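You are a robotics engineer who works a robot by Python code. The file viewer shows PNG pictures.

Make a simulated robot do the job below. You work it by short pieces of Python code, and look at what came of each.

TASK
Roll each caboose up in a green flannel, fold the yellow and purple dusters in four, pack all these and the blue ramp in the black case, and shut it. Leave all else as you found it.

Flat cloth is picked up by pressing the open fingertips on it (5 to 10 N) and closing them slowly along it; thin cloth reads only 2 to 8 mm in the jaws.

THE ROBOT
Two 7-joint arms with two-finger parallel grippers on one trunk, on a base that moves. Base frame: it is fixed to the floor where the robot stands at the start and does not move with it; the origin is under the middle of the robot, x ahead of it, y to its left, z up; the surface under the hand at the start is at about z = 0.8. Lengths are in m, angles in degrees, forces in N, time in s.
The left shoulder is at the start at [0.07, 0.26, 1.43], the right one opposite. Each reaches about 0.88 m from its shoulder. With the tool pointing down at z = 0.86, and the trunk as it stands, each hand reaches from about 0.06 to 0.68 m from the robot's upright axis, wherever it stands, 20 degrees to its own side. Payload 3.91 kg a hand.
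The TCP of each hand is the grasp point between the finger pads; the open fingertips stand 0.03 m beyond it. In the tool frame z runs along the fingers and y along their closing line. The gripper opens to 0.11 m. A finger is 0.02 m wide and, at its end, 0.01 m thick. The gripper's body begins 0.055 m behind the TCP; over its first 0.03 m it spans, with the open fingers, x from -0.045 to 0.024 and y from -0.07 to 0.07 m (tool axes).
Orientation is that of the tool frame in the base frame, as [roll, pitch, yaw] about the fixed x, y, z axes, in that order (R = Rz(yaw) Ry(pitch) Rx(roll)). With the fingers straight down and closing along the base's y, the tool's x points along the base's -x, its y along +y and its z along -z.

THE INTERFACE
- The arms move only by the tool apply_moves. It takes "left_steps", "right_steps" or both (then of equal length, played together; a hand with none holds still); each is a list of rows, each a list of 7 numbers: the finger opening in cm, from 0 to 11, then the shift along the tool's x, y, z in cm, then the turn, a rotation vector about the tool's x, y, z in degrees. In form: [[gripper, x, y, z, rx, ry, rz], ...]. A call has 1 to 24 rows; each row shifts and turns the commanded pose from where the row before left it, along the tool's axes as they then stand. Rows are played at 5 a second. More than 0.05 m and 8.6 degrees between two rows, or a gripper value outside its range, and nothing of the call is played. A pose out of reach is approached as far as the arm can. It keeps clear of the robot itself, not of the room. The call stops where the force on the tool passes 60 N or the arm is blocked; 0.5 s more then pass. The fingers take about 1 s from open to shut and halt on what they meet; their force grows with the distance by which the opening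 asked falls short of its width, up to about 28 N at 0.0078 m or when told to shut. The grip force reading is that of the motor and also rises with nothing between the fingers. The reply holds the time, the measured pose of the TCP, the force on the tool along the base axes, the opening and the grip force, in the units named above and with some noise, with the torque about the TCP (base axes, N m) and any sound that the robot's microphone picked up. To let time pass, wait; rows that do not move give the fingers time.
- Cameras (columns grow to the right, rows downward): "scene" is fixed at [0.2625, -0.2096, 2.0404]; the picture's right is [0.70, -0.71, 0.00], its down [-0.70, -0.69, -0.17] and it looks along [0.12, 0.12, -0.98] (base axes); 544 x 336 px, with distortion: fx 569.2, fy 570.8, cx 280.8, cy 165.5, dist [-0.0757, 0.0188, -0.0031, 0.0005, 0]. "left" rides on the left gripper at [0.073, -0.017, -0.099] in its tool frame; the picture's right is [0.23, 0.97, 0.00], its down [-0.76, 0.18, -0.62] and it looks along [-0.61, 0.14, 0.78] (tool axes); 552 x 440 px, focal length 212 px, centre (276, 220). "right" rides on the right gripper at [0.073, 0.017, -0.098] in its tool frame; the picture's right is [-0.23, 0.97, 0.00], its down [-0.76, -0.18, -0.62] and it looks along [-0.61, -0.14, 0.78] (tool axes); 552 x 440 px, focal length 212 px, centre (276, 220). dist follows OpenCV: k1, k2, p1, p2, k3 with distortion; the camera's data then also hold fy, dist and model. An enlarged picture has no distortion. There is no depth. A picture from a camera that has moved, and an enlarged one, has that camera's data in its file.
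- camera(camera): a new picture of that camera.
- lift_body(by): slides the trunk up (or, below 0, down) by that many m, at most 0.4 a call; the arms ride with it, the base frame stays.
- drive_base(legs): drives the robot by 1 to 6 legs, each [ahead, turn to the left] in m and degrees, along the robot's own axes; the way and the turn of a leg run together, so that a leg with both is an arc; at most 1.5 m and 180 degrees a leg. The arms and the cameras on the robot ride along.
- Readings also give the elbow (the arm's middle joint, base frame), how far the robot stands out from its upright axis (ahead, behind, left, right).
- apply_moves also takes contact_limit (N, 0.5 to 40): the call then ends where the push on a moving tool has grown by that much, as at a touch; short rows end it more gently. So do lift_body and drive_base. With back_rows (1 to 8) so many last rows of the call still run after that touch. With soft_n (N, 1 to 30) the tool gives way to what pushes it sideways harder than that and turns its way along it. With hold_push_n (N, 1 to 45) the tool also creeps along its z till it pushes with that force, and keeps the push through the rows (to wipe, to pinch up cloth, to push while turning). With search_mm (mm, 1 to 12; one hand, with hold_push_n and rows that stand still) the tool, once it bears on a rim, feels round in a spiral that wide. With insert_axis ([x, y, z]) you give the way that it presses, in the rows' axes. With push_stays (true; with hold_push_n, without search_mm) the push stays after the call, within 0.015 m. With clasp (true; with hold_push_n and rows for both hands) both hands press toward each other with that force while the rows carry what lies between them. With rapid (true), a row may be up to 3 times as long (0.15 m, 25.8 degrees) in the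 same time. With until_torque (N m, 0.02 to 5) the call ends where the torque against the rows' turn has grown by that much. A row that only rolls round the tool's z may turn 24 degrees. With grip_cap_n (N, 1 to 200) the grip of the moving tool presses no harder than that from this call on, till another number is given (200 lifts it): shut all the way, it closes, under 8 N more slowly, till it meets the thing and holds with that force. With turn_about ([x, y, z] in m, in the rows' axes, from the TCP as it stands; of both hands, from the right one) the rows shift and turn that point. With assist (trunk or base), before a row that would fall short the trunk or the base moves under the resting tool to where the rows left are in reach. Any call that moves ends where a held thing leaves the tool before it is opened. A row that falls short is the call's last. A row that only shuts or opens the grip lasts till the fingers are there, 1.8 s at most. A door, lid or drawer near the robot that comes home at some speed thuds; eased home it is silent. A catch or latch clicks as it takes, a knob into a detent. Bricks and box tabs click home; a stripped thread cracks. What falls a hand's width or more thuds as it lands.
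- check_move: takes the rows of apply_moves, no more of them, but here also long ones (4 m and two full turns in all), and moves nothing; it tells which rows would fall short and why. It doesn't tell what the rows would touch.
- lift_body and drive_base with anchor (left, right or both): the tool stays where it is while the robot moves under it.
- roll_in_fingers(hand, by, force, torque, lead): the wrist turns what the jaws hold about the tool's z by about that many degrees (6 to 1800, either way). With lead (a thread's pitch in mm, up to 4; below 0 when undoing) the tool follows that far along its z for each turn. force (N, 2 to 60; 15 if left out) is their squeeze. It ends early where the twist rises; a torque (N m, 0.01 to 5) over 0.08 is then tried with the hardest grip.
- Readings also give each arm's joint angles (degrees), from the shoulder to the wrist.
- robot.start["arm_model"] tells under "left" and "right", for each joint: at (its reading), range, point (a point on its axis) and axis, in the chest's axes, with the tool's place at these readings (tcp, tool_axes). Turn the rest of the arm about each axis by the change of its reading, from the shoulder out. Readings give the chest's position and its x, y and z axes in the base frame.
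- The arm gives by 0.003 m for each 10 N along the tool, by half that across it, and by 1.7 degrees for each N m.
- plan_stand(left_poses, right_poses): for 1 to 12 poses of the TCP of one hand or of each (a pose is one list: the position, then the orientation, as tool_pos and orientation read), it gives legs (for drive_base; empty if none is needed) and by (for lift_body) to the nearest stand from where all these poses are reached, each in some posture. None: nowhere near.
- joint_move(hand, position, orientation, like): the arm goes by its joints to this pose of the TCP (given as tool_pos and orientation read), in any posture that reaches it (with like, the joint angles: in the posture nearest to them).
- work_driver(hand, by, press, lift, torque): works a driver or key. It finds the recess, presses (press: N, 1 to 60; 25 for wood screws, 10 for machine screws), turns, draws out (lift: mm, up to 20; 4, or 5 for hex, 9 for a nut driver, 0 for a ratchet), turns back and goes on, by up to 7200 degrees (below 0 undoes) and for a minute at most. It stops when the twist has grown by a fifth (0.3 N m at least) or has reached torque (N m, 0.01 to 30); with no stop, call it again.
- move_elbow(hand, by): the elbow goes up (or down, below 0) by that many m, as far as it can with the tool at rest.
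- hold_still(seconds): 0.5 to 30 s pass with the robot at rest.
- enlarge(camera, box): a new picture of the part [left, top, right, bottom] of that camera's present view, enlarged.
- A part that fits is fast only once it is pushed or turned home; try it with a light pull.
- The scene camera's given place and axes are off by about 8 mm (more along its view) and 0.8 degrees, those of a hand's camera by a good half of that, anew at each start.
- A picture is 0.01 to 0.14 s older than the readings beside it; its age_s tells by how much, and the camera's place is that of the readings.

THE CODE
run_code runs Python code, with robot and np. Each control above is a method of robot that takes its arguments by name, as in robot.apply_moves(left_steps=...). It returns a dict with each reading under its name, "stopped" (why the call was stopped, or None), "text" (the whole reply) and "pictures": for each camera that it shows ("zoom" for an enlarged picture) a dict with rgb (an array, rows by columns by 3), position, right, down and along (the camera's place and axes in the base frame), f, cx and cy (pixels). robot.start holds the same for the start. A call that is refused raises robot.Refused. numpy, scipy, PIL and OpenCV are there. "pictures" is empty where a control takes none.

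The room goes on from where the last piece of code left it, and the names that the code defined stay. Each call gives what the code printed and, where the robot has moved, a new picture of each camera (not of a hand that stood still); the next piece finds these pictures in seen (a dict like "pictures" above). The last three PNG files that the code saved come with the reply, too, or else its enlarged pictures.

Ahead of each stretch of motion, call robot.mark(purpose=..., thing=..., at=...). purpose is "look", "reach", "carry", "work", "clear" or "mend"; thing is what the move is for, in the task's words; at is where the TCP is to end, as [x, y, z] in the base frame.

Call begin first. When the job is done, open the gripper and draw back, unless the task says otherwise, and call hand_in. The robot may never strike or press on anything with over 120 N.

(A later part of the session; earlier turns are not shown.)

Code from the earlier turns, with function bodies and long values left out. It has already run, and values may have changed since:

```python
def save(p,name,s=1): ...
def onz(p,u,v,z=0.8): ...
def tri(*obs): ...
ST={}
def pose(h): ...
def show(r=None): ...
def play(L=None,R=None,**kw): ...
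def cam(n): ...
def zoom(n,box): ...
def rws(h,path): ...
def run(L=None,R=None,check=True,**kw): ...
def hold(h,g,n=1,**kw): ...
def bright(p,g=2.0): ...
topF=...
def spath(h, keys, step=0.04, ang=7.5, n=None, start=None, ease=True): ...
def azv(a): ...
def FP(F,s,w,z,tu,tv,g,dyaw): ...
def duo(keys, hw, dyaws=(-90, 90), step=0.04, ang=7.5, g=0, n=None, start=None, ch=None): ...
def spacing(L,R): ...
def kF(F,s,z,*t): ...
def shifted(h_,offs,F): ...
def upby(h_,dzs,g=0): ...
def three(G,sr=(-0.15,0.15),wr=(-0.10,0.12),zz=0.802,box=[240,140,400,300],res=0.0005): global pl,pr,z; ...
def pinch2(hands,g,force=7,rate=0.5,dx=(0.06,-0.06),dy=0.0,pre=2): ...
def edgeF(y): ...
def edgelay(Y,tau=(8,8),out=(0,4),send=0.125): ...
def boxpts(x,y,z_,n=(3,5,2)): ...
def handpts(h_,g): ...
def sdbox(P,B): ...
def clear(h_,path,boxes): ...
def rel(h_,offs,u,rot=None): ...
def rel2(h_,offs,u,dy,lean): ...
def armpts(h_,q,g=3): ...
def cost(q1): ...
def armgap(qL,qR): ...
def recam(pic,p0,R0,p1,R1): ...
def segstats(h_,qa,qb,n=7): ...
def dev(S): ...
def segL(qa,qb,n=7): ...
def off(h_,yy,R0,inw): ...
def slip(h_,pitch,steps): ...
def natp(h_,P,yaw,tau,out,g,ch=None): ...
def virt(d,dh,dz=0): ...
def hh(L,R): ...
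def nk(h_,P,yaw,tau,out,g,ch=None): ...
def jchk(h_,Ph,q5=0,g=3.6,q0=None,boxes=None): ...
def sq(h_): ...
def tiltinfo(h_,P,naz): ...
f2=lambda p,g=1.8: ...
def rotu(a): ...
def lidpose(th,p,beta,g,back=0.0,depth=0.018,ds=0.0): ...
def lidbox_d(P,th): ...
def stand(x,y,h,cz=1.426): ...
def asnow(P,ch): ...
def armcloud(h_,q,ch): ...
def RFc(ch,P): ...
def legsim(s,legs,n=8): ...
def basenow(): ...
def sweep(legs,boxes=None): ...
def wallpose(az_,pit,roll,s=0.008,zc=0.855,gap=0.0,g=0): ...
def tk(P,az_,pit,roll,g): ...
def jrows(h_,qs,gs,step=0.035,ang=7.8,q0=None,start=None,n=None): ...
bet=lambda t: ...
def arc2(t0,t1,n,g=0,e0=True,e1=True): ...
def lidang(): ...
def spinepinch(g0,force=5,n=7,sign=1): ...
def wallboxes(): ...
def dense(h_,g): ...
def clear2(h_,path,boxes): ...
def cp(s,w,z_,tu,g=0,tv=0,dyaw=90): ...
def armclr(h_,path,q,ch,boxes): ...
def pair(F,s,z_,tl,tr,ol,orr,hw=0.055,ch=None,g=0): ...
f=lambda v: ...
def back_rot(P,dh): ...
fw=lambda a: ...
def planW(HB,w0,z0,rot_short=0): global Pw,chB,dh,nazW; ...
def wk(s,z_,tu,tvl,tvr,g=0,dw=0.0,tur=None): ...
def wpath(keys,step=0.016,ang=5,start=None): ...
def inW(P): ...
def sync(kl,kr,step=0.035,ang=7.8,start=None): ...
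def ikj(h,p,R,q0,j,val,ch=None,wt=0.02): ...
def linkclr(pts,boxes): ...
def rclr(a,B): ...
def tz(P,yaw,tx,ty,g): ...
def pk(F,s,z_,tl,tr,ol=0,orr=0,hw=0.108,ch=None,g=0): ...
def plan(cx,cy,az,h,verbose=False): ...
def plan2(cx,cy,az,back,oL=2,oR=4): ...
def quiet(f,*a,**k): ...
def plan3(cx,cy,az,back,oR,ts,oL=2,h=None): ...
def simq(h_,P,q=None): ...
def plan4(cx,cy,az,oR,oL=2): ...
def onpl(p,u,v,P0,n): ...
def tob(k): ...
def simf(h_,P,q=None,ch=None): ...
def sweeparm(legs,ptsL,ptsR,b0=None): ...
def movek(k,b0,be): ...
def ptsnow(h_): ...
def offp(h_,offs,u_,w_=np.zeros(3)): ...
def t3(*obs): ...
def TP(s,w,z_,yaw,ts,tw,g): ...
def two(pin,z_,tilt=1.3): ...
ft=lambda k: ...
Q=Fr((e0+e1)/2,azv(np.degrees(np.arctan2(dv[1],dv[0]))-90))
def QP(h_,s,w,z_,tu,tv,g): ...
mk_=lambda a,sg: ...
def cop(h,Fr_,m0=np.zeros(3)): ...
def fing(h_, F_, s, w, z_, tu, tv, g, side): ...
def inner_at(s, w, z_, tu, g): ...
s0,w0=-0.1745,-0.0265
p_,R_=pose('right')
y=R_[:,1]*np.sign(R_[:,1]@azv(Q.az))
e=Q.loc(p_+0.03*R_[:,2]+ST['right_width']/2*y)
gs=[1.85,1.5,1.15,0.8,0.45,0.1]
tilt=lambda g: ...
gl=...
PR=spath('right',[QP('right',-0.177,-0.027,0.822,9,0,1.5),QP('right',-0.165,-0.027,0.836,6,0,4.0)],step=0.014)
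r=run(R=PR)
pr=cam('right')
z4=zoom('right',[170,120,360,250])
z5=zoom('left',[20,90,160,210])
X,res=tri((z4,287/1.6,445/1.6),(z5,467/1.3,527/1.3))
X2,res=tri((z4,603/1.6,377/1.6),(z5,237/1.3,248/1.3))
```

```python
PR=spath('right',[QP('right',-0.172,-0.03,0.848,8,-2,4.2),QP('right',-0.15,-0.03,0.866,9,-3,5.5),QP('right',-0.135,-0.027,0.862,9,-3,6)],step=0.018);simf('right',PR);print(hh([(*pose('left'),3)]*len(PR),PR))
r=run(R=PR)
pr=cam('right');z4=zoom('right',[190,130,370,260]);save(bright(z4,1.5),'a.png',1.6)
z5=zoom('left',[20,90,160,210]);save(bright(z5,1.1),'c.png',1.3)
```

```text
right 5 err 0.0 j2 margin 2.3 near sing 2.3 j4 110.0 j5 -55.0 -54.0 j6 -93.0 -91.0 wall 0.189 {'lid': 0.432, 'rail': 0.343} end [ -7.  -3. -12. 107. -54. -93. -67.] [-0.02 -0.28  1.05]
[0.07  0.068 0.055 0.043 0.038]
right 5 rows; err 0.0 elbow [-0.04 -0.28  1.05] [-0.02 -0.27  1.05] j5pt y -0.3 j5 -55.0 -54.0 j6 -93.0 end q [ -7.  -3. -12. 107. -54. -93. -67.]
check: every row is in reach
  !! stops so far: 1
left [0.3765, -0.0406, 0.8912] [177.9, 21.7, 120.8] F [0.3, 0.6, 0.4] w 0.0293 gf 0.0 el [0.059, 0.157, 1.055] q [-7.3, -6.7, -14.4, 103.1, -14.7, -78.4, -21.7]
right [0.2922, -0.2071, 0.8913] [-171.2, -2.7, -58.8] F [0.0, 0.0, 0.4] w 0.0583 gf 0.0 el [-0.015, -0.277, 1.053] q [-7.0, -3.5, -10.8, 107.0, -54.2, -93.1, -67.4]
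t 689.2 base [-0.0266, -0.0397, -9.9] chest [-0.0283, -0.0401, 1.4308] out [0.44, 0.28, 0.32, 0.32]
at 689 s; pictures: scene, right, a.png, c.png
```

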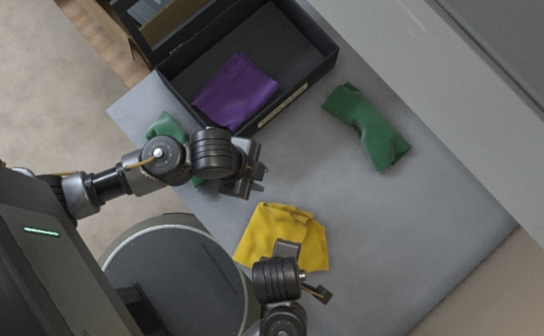

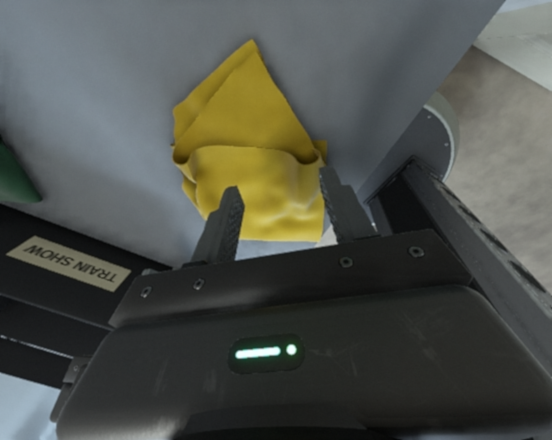

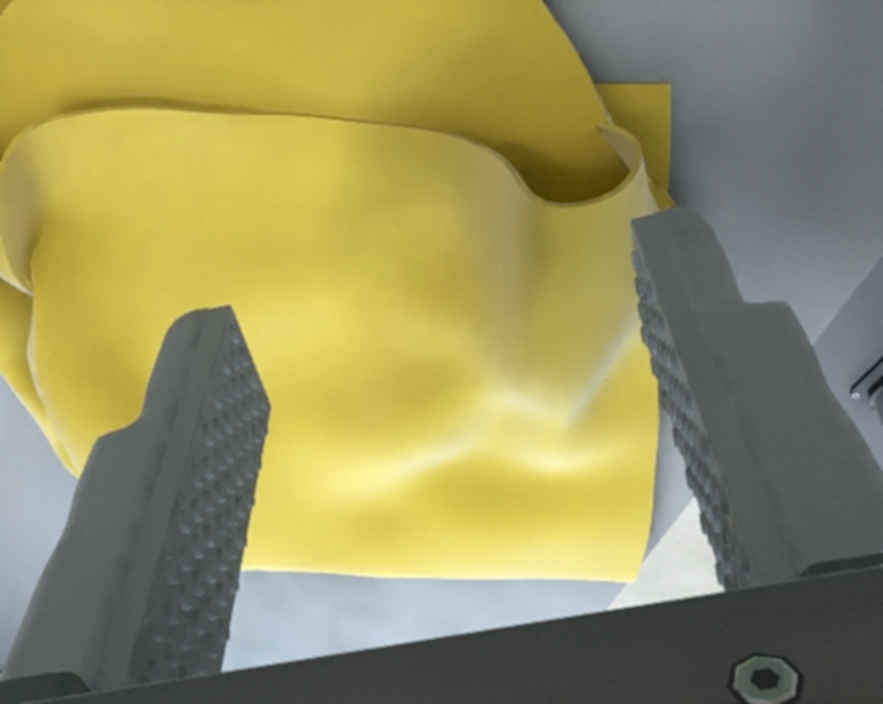

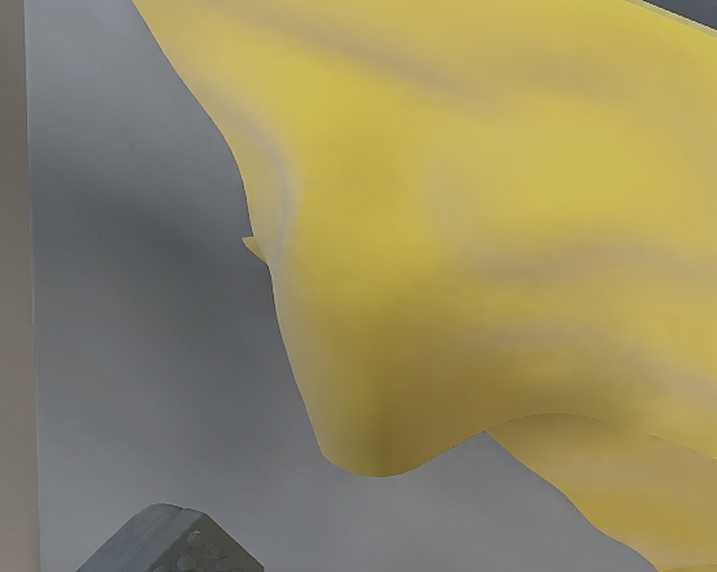

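```python
import inspect, linecache
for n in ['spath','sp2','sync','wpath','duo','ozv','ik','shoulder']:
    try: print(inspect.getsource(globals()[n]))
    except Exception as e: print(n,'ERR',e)
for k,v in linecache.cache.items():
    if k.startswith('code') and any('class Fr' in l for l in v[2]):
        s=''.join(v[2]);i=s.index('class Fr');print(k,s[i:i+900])
ks=sorted([k for k in linecache.cache if k.startswith('code') and k[4:].isdigit()],key=lambda k:int(k[4:]))
print(ks[-6:])
pl=cam('left');pr=cam('right');ps=cam('scene')
save(np.hstack([bright(pl,1.5),bright(pr,1.7)]),'a.png',1.5);save(ps,'b.png',2)
```

```text
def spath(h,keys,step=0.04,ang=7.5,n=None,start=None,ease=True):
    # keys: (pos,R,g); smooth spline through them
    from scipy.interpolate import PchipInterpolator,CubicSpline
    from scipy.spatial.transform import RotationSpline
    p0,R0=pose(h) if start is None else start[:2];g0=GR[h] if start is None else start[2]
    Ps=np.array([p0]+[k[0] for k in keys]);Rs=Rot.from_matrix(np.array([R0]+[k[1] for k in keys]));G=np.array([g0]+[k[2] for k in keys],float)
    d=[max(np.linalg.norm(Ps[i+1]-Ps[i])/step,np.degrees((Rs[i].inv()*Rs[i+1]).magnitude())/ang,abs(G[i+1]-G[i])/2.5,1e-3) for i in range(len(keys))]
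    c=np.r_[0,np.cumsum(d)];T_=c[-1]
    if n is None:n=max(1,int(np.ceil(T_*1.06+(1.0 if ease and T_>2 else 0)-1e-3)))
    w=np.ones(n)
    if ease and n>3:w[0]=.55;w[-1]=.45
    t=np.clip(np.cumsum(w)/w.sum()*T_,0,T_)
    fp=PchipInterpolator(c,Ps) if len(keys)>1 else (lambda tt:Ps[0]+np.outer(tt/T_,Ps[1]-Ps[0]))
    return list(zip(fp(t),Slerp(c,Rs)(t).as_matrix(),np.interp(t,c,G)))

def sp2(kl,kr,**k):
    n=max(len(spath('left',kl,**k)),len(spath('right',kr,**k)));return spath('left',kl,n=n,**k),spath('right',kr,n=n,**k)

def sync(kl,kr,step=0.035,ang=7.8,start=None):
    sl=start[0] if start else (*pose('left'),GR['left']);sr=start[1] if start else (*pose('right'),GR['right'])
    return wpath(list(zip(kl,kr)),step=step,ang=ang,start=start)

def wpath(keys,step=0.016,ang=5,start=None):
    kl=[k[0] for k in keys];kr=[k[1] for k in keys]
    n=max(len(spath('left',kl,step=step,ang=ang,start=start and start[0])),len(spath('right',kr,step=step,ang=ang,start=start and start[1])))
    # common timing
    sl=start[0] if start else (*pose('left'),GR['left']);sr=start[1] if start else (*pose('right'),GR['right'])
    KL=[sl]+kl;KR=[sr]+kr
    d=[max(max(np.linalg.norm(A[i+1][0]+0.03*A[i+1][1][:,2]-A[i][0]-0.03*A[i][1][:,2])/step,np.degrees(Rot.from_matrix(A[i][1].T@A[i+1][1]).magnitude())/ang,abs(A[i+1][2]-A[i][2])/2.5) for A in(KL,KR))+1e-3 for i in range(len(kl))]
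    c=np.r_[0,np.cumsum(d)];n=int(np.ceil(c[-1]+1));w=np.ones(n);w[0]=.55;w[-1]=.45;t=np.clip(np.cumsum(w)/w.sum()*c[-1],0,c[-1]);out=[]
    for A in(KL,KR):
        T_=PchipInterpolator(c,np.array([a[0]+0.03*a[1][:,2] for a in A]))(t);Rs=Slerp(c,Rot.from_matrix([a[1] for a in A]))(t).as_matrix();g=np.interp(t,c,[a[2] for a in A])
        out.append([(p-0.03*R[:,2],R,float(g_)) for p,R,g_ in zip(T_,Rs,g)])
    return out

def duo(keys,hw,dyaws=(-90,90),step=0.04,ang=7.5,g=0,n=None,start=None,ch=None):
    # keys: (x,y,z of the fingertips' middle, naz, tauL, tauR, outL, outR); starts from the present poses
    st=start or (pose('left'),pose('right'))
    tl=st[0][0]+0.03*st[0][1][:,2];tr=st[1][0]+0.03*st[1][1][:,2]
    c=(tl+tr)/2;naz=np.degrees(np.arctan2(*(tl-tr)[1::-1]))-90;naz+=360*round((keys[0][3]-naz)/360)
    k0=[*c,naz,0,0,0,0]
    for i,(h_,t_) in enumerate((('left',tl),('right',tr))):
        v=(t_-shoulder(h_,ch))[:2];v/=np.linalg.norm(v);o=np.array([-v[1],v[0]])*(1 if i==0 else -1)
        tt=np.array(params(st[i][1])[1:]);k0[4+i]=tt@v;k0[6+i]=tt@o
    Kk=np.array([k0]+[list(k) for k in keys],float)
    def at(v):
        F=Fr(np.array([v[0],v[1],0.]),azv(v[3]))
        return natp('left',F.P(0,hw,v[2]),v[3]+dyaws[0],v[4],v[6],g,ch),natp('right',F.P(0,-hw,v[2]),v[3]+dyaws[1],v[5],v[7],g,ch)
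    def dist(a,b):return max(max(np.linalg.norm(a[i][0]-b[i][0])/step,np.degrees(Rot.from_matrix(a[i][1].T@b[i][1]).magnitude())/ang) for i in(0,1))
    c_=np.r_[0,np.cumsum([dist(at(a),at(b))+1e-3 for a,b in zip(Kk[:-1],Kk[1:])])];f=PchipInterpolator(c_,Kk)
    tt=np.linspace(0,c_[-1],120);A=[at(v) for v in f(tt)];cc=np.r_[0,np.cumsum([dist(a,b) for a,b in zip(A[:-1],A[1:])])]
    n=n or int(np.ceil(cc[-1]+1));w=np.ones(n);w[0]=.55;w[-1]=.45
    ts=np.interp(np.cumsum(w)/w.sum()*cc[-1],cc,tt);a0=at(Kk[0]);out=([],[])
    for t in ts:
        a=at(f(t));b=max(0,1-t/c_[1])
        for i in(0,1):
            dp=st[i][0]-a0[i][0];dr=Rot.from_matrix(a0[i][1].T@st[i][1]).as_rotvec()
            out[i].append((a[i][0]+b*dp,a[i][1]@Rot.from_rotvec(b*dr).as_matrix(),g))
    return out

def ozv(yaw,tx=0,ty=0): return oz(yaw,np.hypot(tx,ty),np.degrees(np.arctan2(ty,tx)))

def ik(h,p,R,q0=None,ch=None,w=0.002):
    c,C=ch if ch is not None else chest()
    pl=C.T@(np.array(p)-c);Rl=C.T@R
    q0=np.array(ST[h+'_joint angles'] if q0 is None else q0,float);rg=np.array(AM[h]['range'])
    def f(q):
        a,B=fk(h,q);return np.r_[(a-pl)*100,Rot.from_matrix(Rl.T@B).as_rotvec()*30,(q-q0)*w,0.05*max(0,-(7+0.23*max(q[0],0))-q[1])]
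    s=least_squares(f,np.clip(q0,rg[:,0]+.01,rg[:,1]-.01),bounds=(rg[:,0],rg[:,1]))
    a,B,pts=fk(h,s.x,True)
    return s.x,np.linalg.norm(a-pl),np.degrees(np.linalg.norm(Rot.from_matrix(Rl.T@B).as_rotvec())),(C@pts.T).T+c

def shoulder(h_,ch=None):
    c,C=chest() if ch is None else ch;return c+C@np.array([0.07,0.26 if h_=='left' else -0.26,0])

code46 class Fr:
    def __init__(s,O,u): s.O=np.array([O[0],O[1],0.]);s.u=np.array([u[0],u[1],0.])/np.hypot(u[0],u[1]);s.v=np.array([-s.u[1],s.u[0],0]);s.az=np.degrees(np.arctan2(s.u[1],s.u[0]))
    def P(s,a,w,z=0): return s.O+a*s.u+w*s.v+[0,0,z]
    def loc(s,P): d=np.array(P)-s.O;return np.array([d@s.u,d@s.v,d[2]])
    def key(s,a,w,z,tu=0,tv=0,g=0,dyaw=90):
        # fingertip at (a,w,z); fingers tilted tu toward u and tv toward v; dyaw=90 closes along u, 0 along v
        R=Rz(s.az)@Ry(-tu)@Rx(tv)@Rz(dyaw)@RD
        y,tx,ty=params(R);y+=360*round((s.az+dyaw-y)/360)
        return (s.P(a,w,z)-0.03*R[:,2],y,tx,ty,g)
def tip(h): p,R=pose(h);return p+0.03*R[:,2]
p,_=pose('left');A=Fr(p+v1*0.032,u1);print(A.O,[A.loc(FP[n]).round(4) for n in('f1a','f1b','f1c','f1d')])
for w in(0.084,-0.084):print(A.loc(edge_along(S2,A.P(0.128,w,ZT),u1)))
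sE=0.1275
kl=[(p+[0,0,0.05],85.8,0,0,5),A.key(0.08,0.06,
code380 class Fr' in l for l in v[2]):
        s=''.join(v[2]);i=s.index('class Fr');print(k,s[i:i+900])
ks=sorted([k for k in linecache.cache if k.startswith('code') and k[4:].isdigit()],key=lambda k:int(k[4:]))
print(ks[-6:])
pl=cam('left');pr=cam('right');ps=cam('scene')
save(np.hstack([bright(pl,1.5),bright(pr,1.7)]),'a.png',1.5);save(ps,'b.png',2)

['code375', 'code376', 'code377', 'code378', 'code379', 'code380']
at 689 s; pictures: a.png, b.png
```

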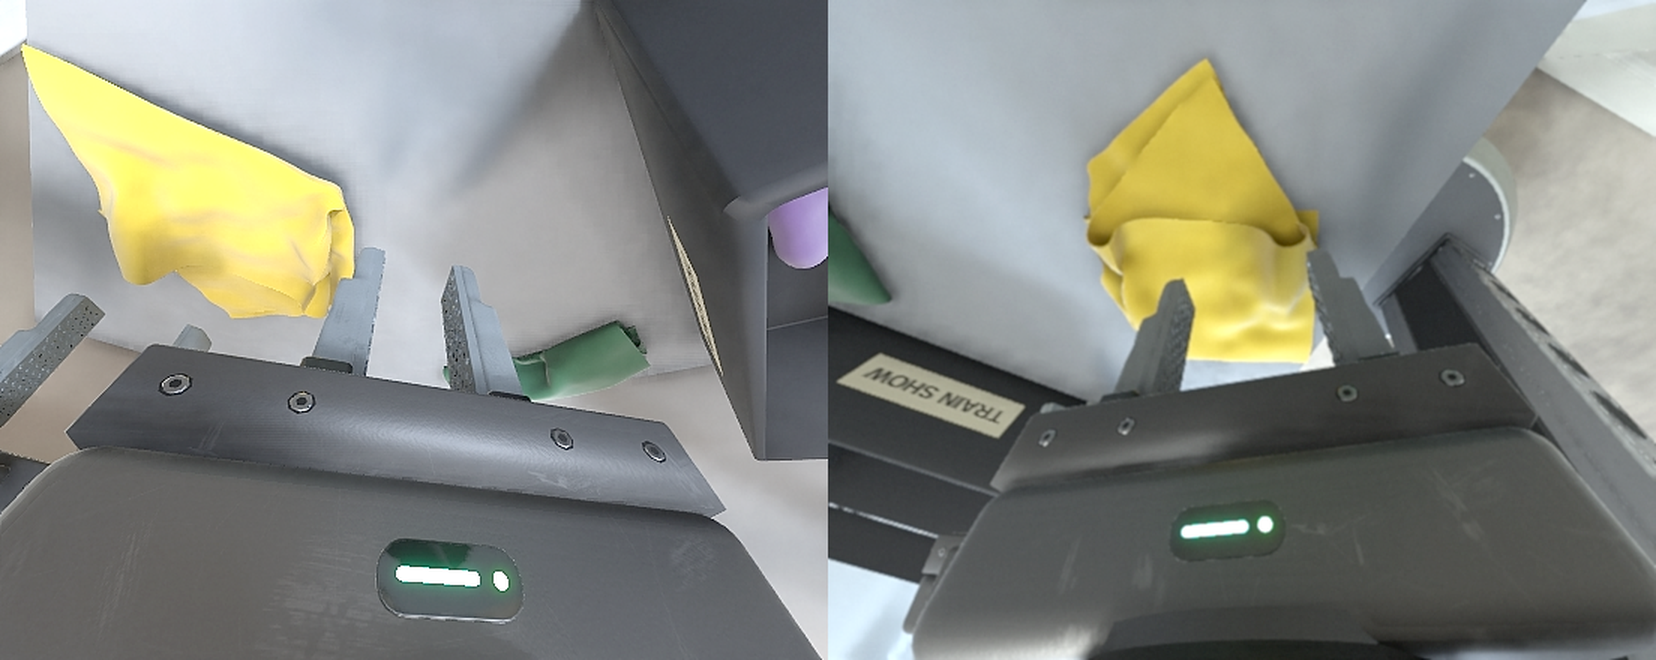

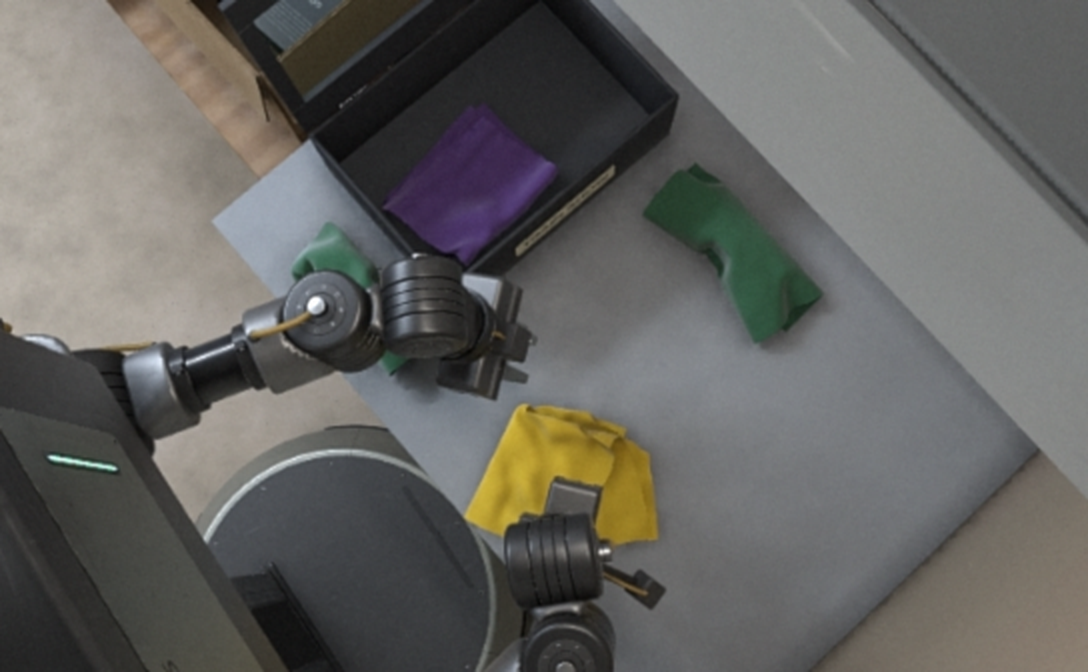

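```python
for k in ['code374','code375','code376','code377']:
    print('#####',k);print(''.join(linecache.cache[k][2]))
zr=zoom('right',[130,20,390,260]);zl=zoom('left',[0,10,280,240])
save(bright(zr,1.7),'a.png',1.6);save(zl,'b.png',1.6)
print(zr['rgb'].shape);show()
```

```text
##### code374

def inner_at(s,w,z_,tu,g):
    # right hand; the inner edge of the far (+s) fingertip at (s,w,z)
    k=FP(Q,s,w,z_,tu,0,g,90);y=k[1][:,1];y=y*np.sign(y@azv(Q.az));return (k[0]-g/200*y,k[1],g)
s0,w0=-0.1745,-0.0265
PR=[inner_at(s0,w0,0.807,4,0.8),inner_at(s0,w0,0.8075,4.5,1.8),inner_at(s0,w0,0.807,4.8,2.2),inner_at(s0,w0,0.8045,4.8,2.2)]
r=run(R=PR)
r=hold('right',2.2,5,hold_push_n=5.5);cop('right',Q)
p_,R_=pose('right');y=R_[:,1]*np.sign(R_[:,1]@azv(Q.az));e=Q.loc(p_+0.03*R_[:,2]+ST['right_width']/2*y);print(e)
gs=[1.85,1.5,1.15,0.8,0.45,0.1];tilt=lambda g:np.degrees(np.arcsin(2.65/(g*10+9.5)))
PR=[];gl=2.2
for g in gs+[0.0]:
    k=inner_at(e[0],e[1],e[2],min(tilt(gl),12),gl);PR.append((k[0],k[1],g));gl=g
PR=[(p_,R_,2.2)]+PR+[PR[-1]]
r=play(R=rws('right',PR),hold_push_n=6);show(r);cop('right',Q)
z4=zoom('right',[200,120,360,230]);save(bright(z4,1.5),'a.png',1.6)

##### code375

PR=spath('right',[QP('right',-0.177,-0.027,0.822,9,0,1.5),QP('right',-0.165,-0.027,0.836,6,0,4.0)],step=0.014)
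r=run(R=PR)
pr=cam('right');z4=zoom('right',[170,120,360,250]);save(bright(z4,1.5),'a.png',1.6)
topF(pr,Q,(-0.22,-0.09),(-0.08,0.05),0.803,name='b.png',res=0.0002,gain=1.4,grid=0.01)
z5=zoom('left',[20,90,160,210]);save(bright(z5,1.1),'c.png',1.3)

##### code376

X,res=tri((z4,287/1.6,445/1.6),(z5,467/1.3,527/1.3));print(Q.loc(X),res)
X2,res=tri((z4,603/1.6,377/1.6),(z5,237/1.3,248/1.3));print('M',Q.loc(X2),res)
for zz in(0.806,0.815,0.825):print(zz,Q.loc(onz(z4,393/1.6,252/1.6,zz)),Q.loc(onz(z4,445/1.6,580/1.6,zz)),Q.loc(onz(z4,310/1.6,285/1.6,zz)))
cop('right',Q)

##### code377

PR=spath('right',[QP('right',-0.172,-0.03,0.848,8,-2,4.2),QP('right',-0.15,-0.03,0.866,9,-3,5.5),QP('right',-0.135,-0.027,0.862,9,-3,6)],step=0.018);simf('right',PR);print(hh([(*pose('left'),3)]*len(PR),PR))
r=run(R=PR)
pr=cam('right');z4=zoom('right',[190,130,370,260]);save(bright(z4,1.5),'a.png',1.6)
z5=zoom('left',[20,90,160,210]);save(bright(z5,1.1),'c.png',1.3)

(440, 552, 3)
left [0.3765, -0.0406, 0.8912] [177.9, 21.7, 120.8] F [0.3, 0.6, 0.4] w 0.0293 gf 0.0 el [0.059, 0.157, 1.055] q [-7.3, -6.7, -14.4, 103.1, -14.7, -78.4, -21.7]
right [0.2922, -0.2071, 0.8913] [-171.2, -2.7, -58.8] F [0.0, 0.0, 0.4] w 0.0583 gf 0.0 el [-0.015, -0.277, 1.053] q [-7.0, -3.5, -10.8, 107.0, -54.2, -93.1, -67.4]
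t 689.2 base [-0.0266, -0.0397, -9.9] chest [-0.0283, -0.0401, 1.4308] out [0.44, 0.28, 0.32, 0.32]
at 689 s; pictures: a.png, b.png
```

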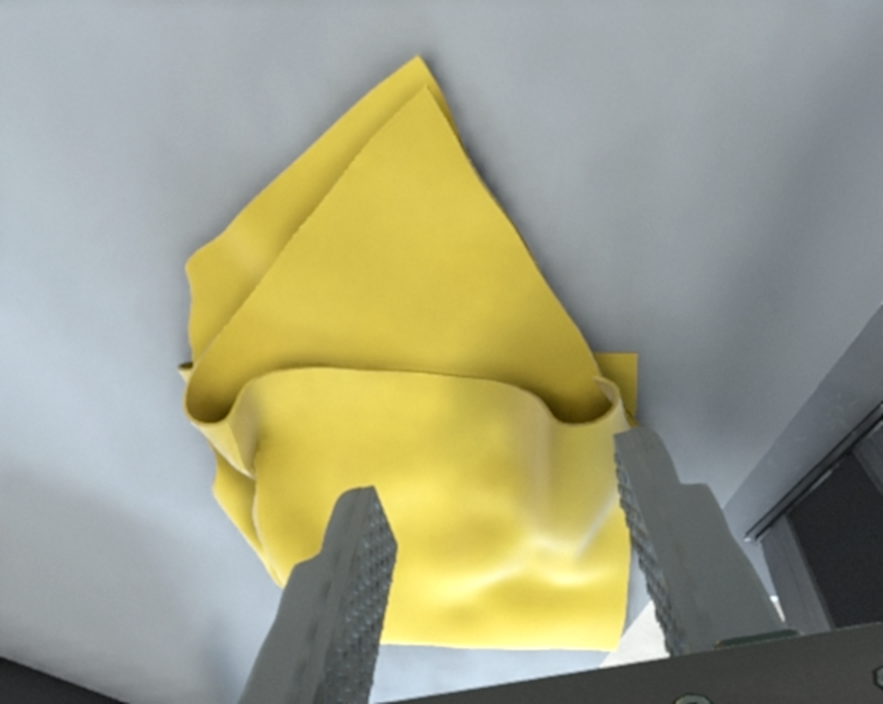

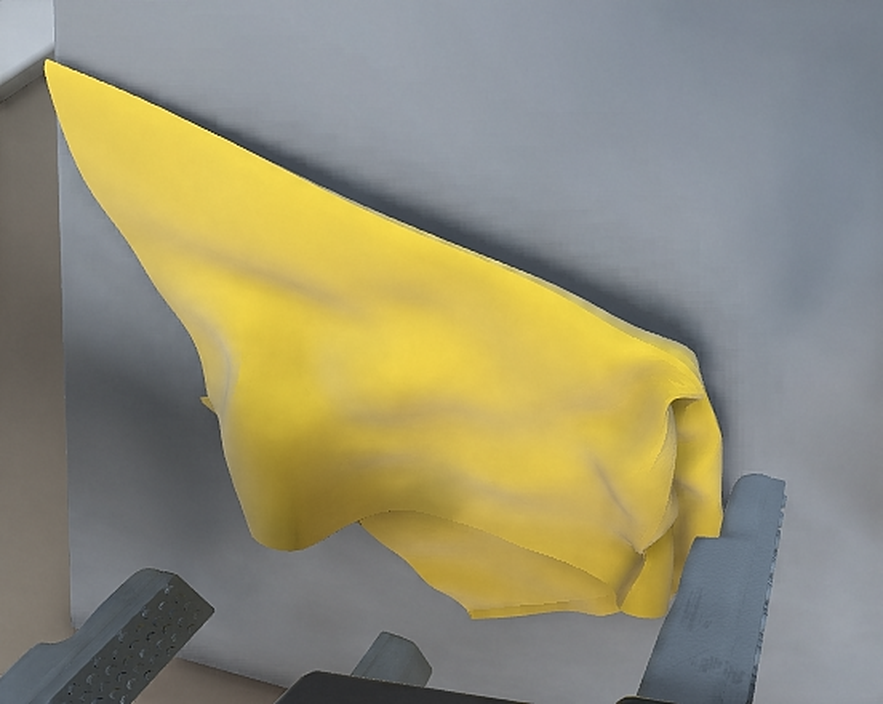

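```python
for nm,(a,b) in {'crest':((580,425),(290,550)),'K':((418,57),(470,617)),'M':((615,652),(47,62)),'C1':((637,353),(203,400))}.items():
    X,res=tri((zr,a[0]/1.6,a[1]/1.6),(zl,b[0]/1.6,b[1]/1.6));print(nm,Q.loc(X).round(4),X.round(3),res)
z=zoom('scene',[210,170,370,300])
save(np.hstack([topF(p,Q,(-0.24,0.04),(-0.14,0.12),0.803,res=0.0005,gain=g) for p,g in((zl,1.0),(zr,1.3),(z,1.2))]),'a.png')
```

```text
crest [-0.1519 -0.0308  0.8334] [ 0.285 -0.217  0.833] [0.0024, 0.0024]
K [-0.1261 -0.1168  0.8041] [ 0.352 -0.277  0.804] [0.0005, 0.0005]
M [-0.1505  0.0866  0.8016] [ 0.224 -0.117  0.802] [0.0002, 0.0002]
C1 [-0.1793 -0.024   0.7871] [ 0.258 -0.226  0.787] [0.0111, 0.0111]
at 689 s; pictures: a.png
```

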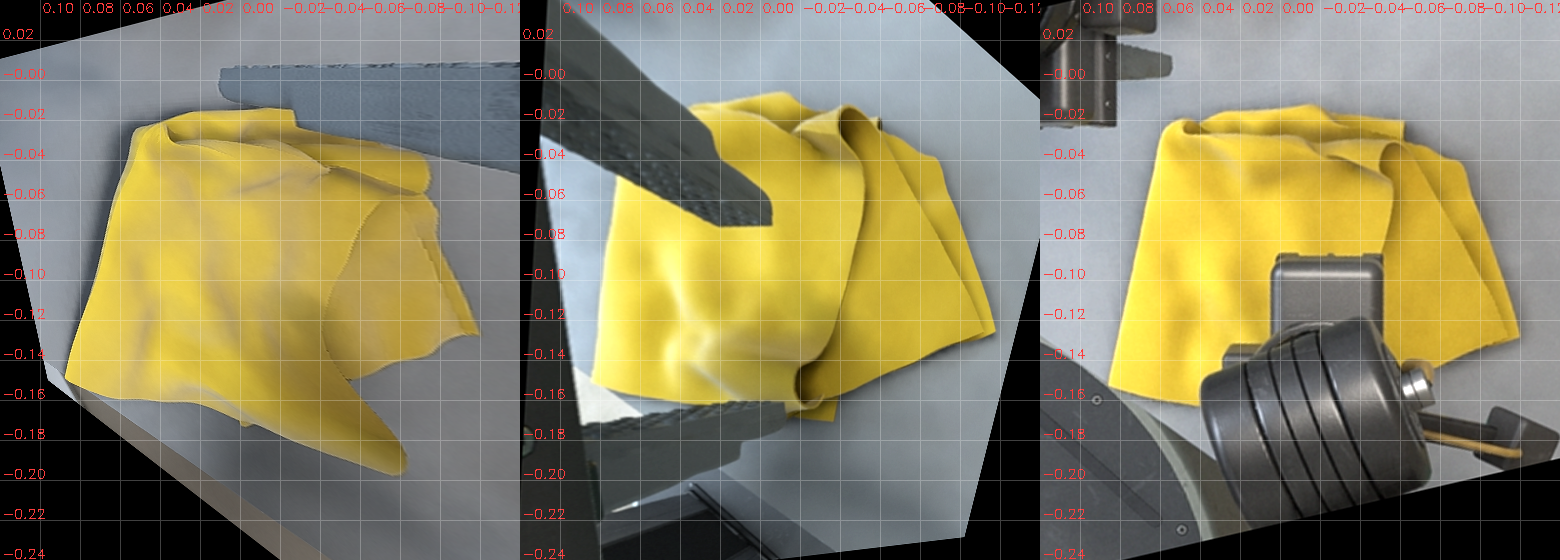

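```python
import re
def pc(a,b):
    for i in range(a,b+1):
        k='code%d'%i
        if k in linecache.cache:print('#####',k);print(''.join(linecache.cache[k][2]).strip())
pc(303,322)
```

```text
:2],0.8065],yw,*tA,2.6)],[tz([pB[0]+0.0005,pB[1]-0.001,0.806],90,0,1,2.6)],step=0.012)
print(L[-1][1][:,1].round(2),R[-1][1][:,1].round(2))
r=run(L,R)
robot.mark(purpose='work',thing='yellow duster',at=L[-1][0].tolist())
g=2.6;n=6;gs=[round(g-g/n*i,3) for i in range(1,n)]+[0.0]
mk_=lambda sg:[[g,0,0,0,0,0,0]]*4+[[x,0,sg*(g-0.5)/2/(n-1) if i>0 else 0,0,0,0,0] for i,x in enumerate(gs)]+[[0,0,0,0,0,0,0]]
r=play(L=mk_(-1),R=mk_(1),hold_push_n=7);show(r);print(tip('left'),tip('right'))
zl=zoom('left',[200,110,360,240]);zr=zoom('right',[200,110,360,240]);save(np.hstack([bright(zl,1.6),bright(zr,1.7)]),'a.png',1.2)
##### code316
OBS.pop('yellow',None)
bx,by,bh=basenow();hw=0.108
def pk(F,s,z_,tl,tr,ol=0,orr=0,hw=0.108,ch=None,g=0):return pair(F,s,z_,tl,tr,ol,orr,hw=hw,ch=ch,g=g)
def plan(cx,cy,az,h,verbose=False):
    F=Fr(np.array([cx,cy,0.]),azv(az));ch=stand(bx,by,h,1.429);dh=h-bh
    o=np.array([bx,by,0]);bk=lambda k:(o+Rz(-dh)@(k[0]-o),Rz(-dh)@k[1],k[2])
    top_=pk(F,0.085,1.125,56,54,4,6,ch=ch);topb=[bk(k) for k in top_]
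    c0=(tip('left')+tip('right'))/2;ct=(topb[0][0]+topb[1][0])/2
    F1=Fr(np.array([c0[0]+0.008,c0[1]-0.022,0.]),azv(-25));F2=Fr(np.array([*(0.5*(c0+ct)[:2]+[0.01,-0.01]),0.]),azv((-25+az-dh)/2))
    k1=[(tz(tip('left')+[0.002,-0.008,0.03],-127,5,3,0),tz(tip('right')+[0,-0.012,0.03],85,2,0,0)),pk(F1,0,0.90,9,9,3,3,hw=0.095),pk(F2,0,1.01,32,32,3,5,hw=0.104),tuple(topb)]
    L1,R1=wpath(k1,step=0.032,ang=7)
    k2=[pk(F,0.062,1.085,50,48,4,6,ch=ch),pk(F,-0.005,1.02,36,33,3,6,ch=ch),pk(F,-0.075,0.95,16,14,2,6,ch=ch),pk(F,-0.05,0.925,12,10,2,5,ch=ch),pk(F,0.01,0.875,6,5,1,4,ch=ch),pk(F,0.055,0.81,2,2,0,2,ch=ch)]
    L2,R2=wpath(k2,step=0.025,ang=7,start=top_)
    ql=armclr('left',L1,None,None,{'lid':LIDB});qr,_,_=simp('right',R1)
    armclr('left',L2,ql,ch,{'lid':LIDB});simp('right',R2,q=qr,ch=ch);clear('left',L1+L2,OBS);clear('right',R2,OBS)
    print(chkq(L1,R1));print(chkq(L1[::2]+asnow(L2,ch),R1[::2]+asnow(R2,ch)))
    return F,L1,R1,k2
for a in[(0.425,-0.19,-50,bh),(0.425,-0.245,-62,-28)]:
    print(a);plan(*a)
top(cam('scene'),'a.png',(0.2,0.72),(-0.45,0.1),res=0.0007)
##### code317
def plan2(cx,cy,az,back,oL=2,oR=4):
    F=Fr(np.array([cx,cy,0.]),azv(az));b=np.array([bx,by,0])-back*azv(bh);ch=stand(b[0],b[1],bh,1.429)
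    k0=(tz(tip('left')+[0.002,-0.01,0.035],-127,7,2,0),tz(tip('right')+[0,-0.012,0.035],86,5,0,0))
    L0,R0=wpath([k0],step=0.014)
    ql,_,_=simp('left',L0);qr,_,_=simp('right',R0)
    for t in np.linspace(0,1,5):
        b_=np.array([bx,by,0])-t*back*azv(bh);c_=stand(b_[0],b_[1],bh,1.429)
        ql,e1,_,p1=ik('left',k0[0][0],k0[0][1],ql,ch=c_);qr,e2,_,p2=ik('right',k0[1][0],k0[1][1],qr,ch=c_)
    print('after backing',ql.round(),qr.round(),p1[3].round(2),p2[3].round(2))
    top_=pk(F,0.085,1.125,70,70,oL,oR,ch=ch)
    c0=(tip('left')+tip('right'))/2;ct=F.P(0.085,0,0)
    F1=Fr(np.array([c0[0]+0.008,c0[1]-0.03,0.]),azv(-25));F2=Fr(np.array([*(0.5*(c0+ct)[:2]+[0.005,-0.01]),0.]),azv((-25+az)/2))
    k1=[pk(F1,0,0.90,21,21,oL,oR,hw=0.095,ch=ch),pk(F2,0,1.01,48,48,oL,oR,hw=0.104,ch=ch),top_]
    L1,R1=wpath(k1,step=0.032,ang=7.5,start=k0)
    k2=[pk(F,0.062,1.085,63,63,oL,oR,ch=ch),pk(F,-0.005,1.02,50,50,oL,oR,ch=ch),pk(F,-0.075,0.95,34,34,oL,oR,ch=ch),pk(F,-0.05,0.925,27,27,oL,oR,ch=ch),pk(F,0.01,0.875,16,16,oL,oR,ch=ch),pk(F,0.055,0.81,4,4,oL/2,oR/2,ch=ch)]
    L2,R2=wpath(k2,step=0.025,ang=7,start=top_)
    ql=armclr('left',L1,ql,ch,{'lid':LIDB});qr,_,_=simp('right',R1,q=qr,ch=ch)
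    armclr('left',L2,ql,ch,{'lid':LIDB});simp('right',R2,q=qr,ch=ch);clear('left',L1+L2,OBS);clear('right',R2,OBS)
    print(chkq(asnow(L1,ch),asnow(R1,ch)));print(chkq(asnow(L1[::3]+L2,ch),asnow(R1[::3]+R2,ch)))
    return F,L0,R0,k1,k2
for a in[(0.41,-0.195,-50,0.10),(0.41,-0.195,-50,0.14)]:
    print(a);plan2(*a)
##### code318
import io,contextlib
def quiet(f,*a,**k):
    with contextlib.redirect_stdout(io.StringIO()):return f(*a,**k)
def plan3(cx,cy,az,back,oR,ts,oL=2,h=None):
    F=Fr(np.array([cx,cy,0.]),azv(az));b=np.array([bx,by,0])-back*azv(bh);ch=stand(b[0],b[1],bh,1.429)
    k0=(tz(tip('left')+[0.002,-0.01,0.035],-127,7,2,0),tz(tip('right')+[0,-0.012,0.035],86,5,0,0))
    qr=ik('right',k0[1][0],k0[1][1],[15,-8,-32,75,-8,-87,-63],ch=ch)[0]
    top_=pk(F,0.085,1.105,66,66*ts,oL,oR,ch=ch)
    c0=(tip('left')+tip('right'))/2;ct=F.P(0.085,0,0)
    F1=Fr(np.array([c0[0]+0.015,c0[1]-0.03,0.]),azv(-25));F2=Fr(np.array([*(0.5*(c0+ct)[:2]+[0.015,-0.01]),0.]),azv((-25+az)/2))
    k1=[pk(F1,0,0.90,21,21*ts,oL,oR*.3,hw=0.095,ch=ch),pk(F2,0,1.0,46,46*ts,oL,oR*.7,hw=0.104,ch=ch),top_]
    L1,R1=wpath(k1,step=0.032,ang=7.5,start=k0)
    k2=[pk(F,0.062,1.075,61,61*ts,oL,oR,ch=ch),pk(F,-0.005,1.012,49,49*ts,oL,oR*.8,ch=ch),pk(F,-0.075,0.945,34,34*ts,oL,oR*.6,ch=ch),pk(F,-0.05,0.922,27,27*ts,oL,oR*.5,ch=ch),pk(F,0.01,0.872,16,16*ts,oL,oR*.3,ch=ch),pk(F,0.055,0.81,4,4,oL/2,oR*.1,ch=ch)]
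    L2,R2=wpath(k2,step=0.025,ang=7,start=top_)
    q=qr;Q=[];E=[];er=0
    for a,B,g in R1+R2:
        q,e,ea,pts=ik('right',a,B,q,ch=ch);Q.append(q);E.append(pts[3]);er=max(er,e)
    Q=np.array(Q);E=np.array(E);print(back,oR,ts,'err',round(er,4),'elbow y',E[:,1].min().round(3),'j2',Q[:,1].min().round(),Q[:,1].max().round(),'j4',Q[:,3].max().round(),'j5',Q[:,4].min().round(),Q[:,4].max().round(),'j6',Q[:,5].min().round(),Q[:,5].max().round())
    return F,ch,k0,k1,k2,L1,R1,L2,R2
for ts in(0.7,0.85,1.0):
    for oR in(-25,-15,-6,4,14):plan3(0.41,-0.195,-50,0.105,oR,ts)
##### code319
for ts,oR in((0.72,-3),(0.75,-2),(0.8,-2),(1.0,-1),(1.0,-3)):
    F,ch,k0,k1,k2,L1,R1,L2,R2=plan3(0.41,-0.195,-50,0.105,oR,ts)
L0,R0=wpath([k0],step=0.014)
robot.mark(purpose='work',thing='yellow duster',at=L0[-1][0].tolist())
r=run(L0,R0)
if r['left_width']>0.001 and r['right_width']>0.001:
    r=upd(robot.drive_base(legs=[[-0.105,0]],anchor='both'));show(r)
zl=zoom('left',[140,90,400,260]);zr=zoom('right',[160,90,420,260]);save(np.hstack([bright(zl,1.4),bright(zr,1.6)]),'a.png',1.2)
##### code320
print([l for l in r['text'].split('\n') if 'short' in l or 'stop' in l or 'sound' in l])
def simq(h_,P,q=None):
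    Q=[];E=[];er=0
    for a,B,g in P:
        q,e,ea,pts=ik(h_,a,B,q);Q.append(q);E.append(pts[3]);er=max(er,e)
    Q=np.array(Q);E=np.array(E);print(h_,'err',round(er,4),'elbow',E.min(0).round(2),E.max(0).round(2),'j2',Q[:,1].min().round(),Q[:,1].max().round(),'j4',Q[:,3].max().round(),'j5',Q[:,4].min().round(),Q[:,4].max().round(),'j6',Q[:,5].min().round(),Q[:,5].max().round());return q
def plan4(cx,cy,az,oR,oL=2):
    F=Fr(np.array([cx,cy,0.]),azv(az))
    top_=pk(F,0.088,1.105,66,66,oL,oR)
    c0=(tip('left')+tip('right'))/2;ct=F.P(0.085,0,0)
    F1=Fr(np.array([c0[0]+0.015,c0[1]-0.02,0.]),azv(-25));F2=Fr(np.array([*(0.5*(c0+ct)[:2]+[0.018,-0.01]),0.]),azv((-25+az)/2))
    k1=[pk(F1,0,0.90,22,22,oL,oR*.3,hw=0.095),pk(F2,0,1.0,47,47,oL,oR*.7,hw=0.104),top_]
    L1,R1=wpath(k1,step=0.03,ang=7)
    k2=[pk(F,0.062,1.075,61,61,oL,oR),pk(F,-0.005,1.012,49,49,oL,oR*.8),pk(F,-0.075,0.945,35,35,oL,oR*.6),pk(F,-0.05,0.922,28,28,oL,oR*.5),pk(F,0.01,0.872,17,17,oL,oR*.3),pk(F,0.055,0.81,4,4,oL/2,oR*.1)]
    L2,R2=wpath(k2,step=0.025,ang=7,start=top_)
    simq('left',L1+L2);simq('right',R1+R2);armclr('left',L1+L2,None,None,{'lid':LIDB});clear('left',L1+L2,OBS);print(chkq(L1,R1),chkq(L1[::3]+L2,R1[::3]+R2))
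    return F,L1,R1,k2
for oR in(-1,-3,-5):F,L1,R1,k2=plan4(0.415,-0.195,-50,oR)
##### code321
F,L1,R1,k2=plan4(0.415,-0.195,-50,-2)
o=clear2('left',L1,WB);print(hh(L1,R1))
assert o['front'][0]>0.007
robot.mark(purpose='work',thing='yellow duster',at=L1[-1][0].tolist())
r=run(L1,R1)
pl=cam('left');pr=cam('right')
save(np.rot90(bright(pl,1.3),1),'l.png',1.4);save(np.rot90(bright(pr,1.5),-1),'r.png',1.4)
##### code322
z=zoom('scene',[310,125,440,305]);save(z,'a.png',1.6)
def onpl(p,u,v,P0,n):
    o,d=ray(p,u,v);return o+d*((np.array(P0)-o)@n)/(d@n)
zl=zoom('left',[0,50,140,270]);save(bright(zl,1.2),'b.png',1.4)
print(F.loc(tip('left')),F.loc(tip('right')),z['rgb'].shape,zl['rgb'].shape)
at 689 s; pictures: none, as the robot has not moved
```

```python
prc=pc
prc(323,329)
```

```text
##### code323
for u,v in[(378,463),(373,360),(380,285),(358,255),(360,180),(385,118),(440,87)]:
    print((u,v),F.loc(onz(z,u/1.6,v/1.6,0.803)),F.loc(onz(z,u/1.6,v/1.6,0.83)))
pl=cam('left');pr=cam('right')
for u,v in[(2,76),(12,180),(38,224),(60,255)]:print('L',F.loc(onz(pl,u,v,0.803)),F.loc(onz(pl,u,v,0.83)))
save(pl,'a.png',1.5);save(pr,'b.png',1.5)
##### code324
oL,oR=2,-2
k2=[pk(F,0.048,1.103,65,65,oL,oR),pk(F,0.018,1.078,61,61,oL,oR),pk(F,-0.035,1.018,50,50,oL,oR*.8),pk(F,-0.08,0.96,38,38,oL,oR*.6),pk(F,-0.06,0.935,31,31,oL,oR*.5),pk(F,-0.005,0.895,21,21,oL,oR*.3)]
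L2,R2=wpath(k2,step=0.022,ang=6)
simq('left',L2);simq('right',R2);armclr('left',L2,None,None,{'lid':LIDB});clear('left',L2,OBS);clear('right',R2,OBS);t=chkq(L2,R2);print(t,len(L2))
if t.startswith('every'):
    robot.mark(purpose='work',thing='yellow duster',at=pk(F,0.05,0.81,4,4)[0][0].tolist())
    r=run(L2,R2)
    three(F,(-0.14,0.14),(-0.18,0.18),box=[250,130,440,300],res=0.0007)
##### code325
cL=onz(pl,246.5,116,0.801);cR=onz(pr,271.5,100,0.801);print(F.loc(cL),F.loc(cR),np.linalg.norm(cL-cR))
print(F.loc(onz(pl,94,125,0.805)),F.loc(onz(pr,436,72,0.805)))
dv=cL-cR;G=Fr(np.array([*((cL+cR)/2)[:2],0.]),azv(np.degrees(np.arctan2(dv[1],dv[0]))-90));print(G.O,G.az)
for tr in(0.6,0.8,1.0):
    k3=[pk(G,-0.075,0.925,27,27*tr,2,-1),pk(G,-0.135,0.93,29,29*tr,2,-1),pk(G,-0.112,0.905,24,24*tr,2,-1),pk(G,-0.062,0.865,14,14*tr,2,-1),pk(G,-0.034,0.825,5,5,1,0)]
    L3,R3=wpath(k3,step=0.022,ang=6);print(tr,len(L3));simq('left',L3);simq('right',R3);print(chkq(L3,R3))
armclr('left',L3,None,None,{'lid':LIDB});clear('left',L3,OBS);clear2('left',L3,WB)
##### code326
k3=[pk(G,-0.075,0.925,28,28,2,-1),pk(G,-0.135,0.93,31,31,2,-1),pk(G,-0.114,0.905,25,25,2,-1),pk(G,-0.068,0.868,15,15,2,-1),pk(G,-0.042,0.836,8,8,1,0)]
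L3,R3=wpath(k3,step=0.022,ang=6)
robot.mark(purpose='work',thing='yellow duster',at=L3[-1][0].tolist())
r=run(L3,R3)
three(G,(-0.2,0.06),(-0.17,0.17),box=[235,130,425,300],res=0.00065)
##### code327
k3=[pk(G,-0.07,0.905,21,21,2,-1),pk(G,-0.108,0.958,34,34,2,-1),pk(G,-0.145,0.948,35,35,2,-1),pk(G,-0.172,0.922,31,31,2,-1),pk(G,-0.125,0.916,27,27,2,-1),pk(G,-0.072,0.882,17,17,2,-1),pk(G,-0.040,0.836,8,8,1,0)]
L3,R3=wpath(k3,step=0.02,ang=6);simq('left',L3);simq('right',R3);t=chkq(L3,R3);print(t,len(L3))
armclr('left',L3,None,None,{'lid':LIDB});clear('left',L3,OBS);clear2('left',L3,WB)
if t.startswith('every'):
    robot.mark(purpose='mend',thing='yellow duster',at=L3[-1][0].tolist())
    r=run(L3,R3)
    three(G,(-0.2,0.06),(-0.17,0.17),box=[235,130,425,300],res=0.00065)
##### code328
L,R=wpath([pk(G,-0.031,0.818,4,4,0,0,hw=0.111),pk(G,-0.028,0.8065,1.5,1.5,0,0,hw=0.112)],step=0.013,ang=4)
robot.mark(purpose='work',thing='yellow duster',at=L[-1][0].tolist())
r=run(L,R)
print(pose('left')[1][:,1]@azv(G.az),pose('right')[1][:,1]@azv(G.az))
gs=[0.7,1.2,1.7,2.2,2.6]
mk_=lambda sg:[[0,0,0,0,0,0,0]]*3+[[g,0,sg*0.23 if i>0 else 0,0,0,0,0] for i,g in enumerate(gs)]+[[2.6,0,sg*0.23,0,0,0,0]]
r=play(L=mk_(1),R=mk_(-1),hold_push_n=3);show(r);print(G.loc(tip('left')),G.loc(tip('right')))
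three(G,(-0.2,0.06),(-0.17,0.17),box=[235,130,425,300],res=0.00065)
zl=zoom('left',[180,110,380,240]);zr=zoom('right',[180,110,380,240]);save(np.hstack([bright(zl,1.5),bright(zr,1.7)]),'b.png',1.2)
##### code329
P2=Fr(np.array([*G.P(-0.076,-0.004,0)[:2],0.]),azv(G.az+92));az=P2.az;print(P2.O,az)
kl=[natp('left',G.P(-0.018,0.111,0.83),G.az-88,3,1,2.8),natp('left',G.P(-0.075,0.092,0.85),G.az-52,7,2,4.5),natp('left',G.P(-0.13,0.035,0.85),G.az-12,7,2,6.4),natp('left',P2.P(0,0.057,0.835),az-90,3,1,6.4)]
kr=[natp('right',G.P(-0.018,-0.112,0.83),G.az+92,3,0,2.8),natp('right',G.P(-0.012,-0.085,0.85),G.az+128,7,1,4.5),natp('right',G.P(-0.012,-0.03,0.85),G.az+168,7,2,6.4),natp('right',P2.P(0,-0.057,0.835),az+90,3,2,6.4)]
L,R=sync(kl,kr,step=0.028,ang=7.8);simq('left',L);simq('right',R);print(chkq(L,R),len(L));print(hh(L,R));clear('left',L,OBS);clear('right',R,OBS);armclr('left',L,None,None,{'lid':LIDB})
ql=simp('left',L)[0];qr=simp('right',R)[0]
at 689 s; pictures: none, as the robot has not moved
```

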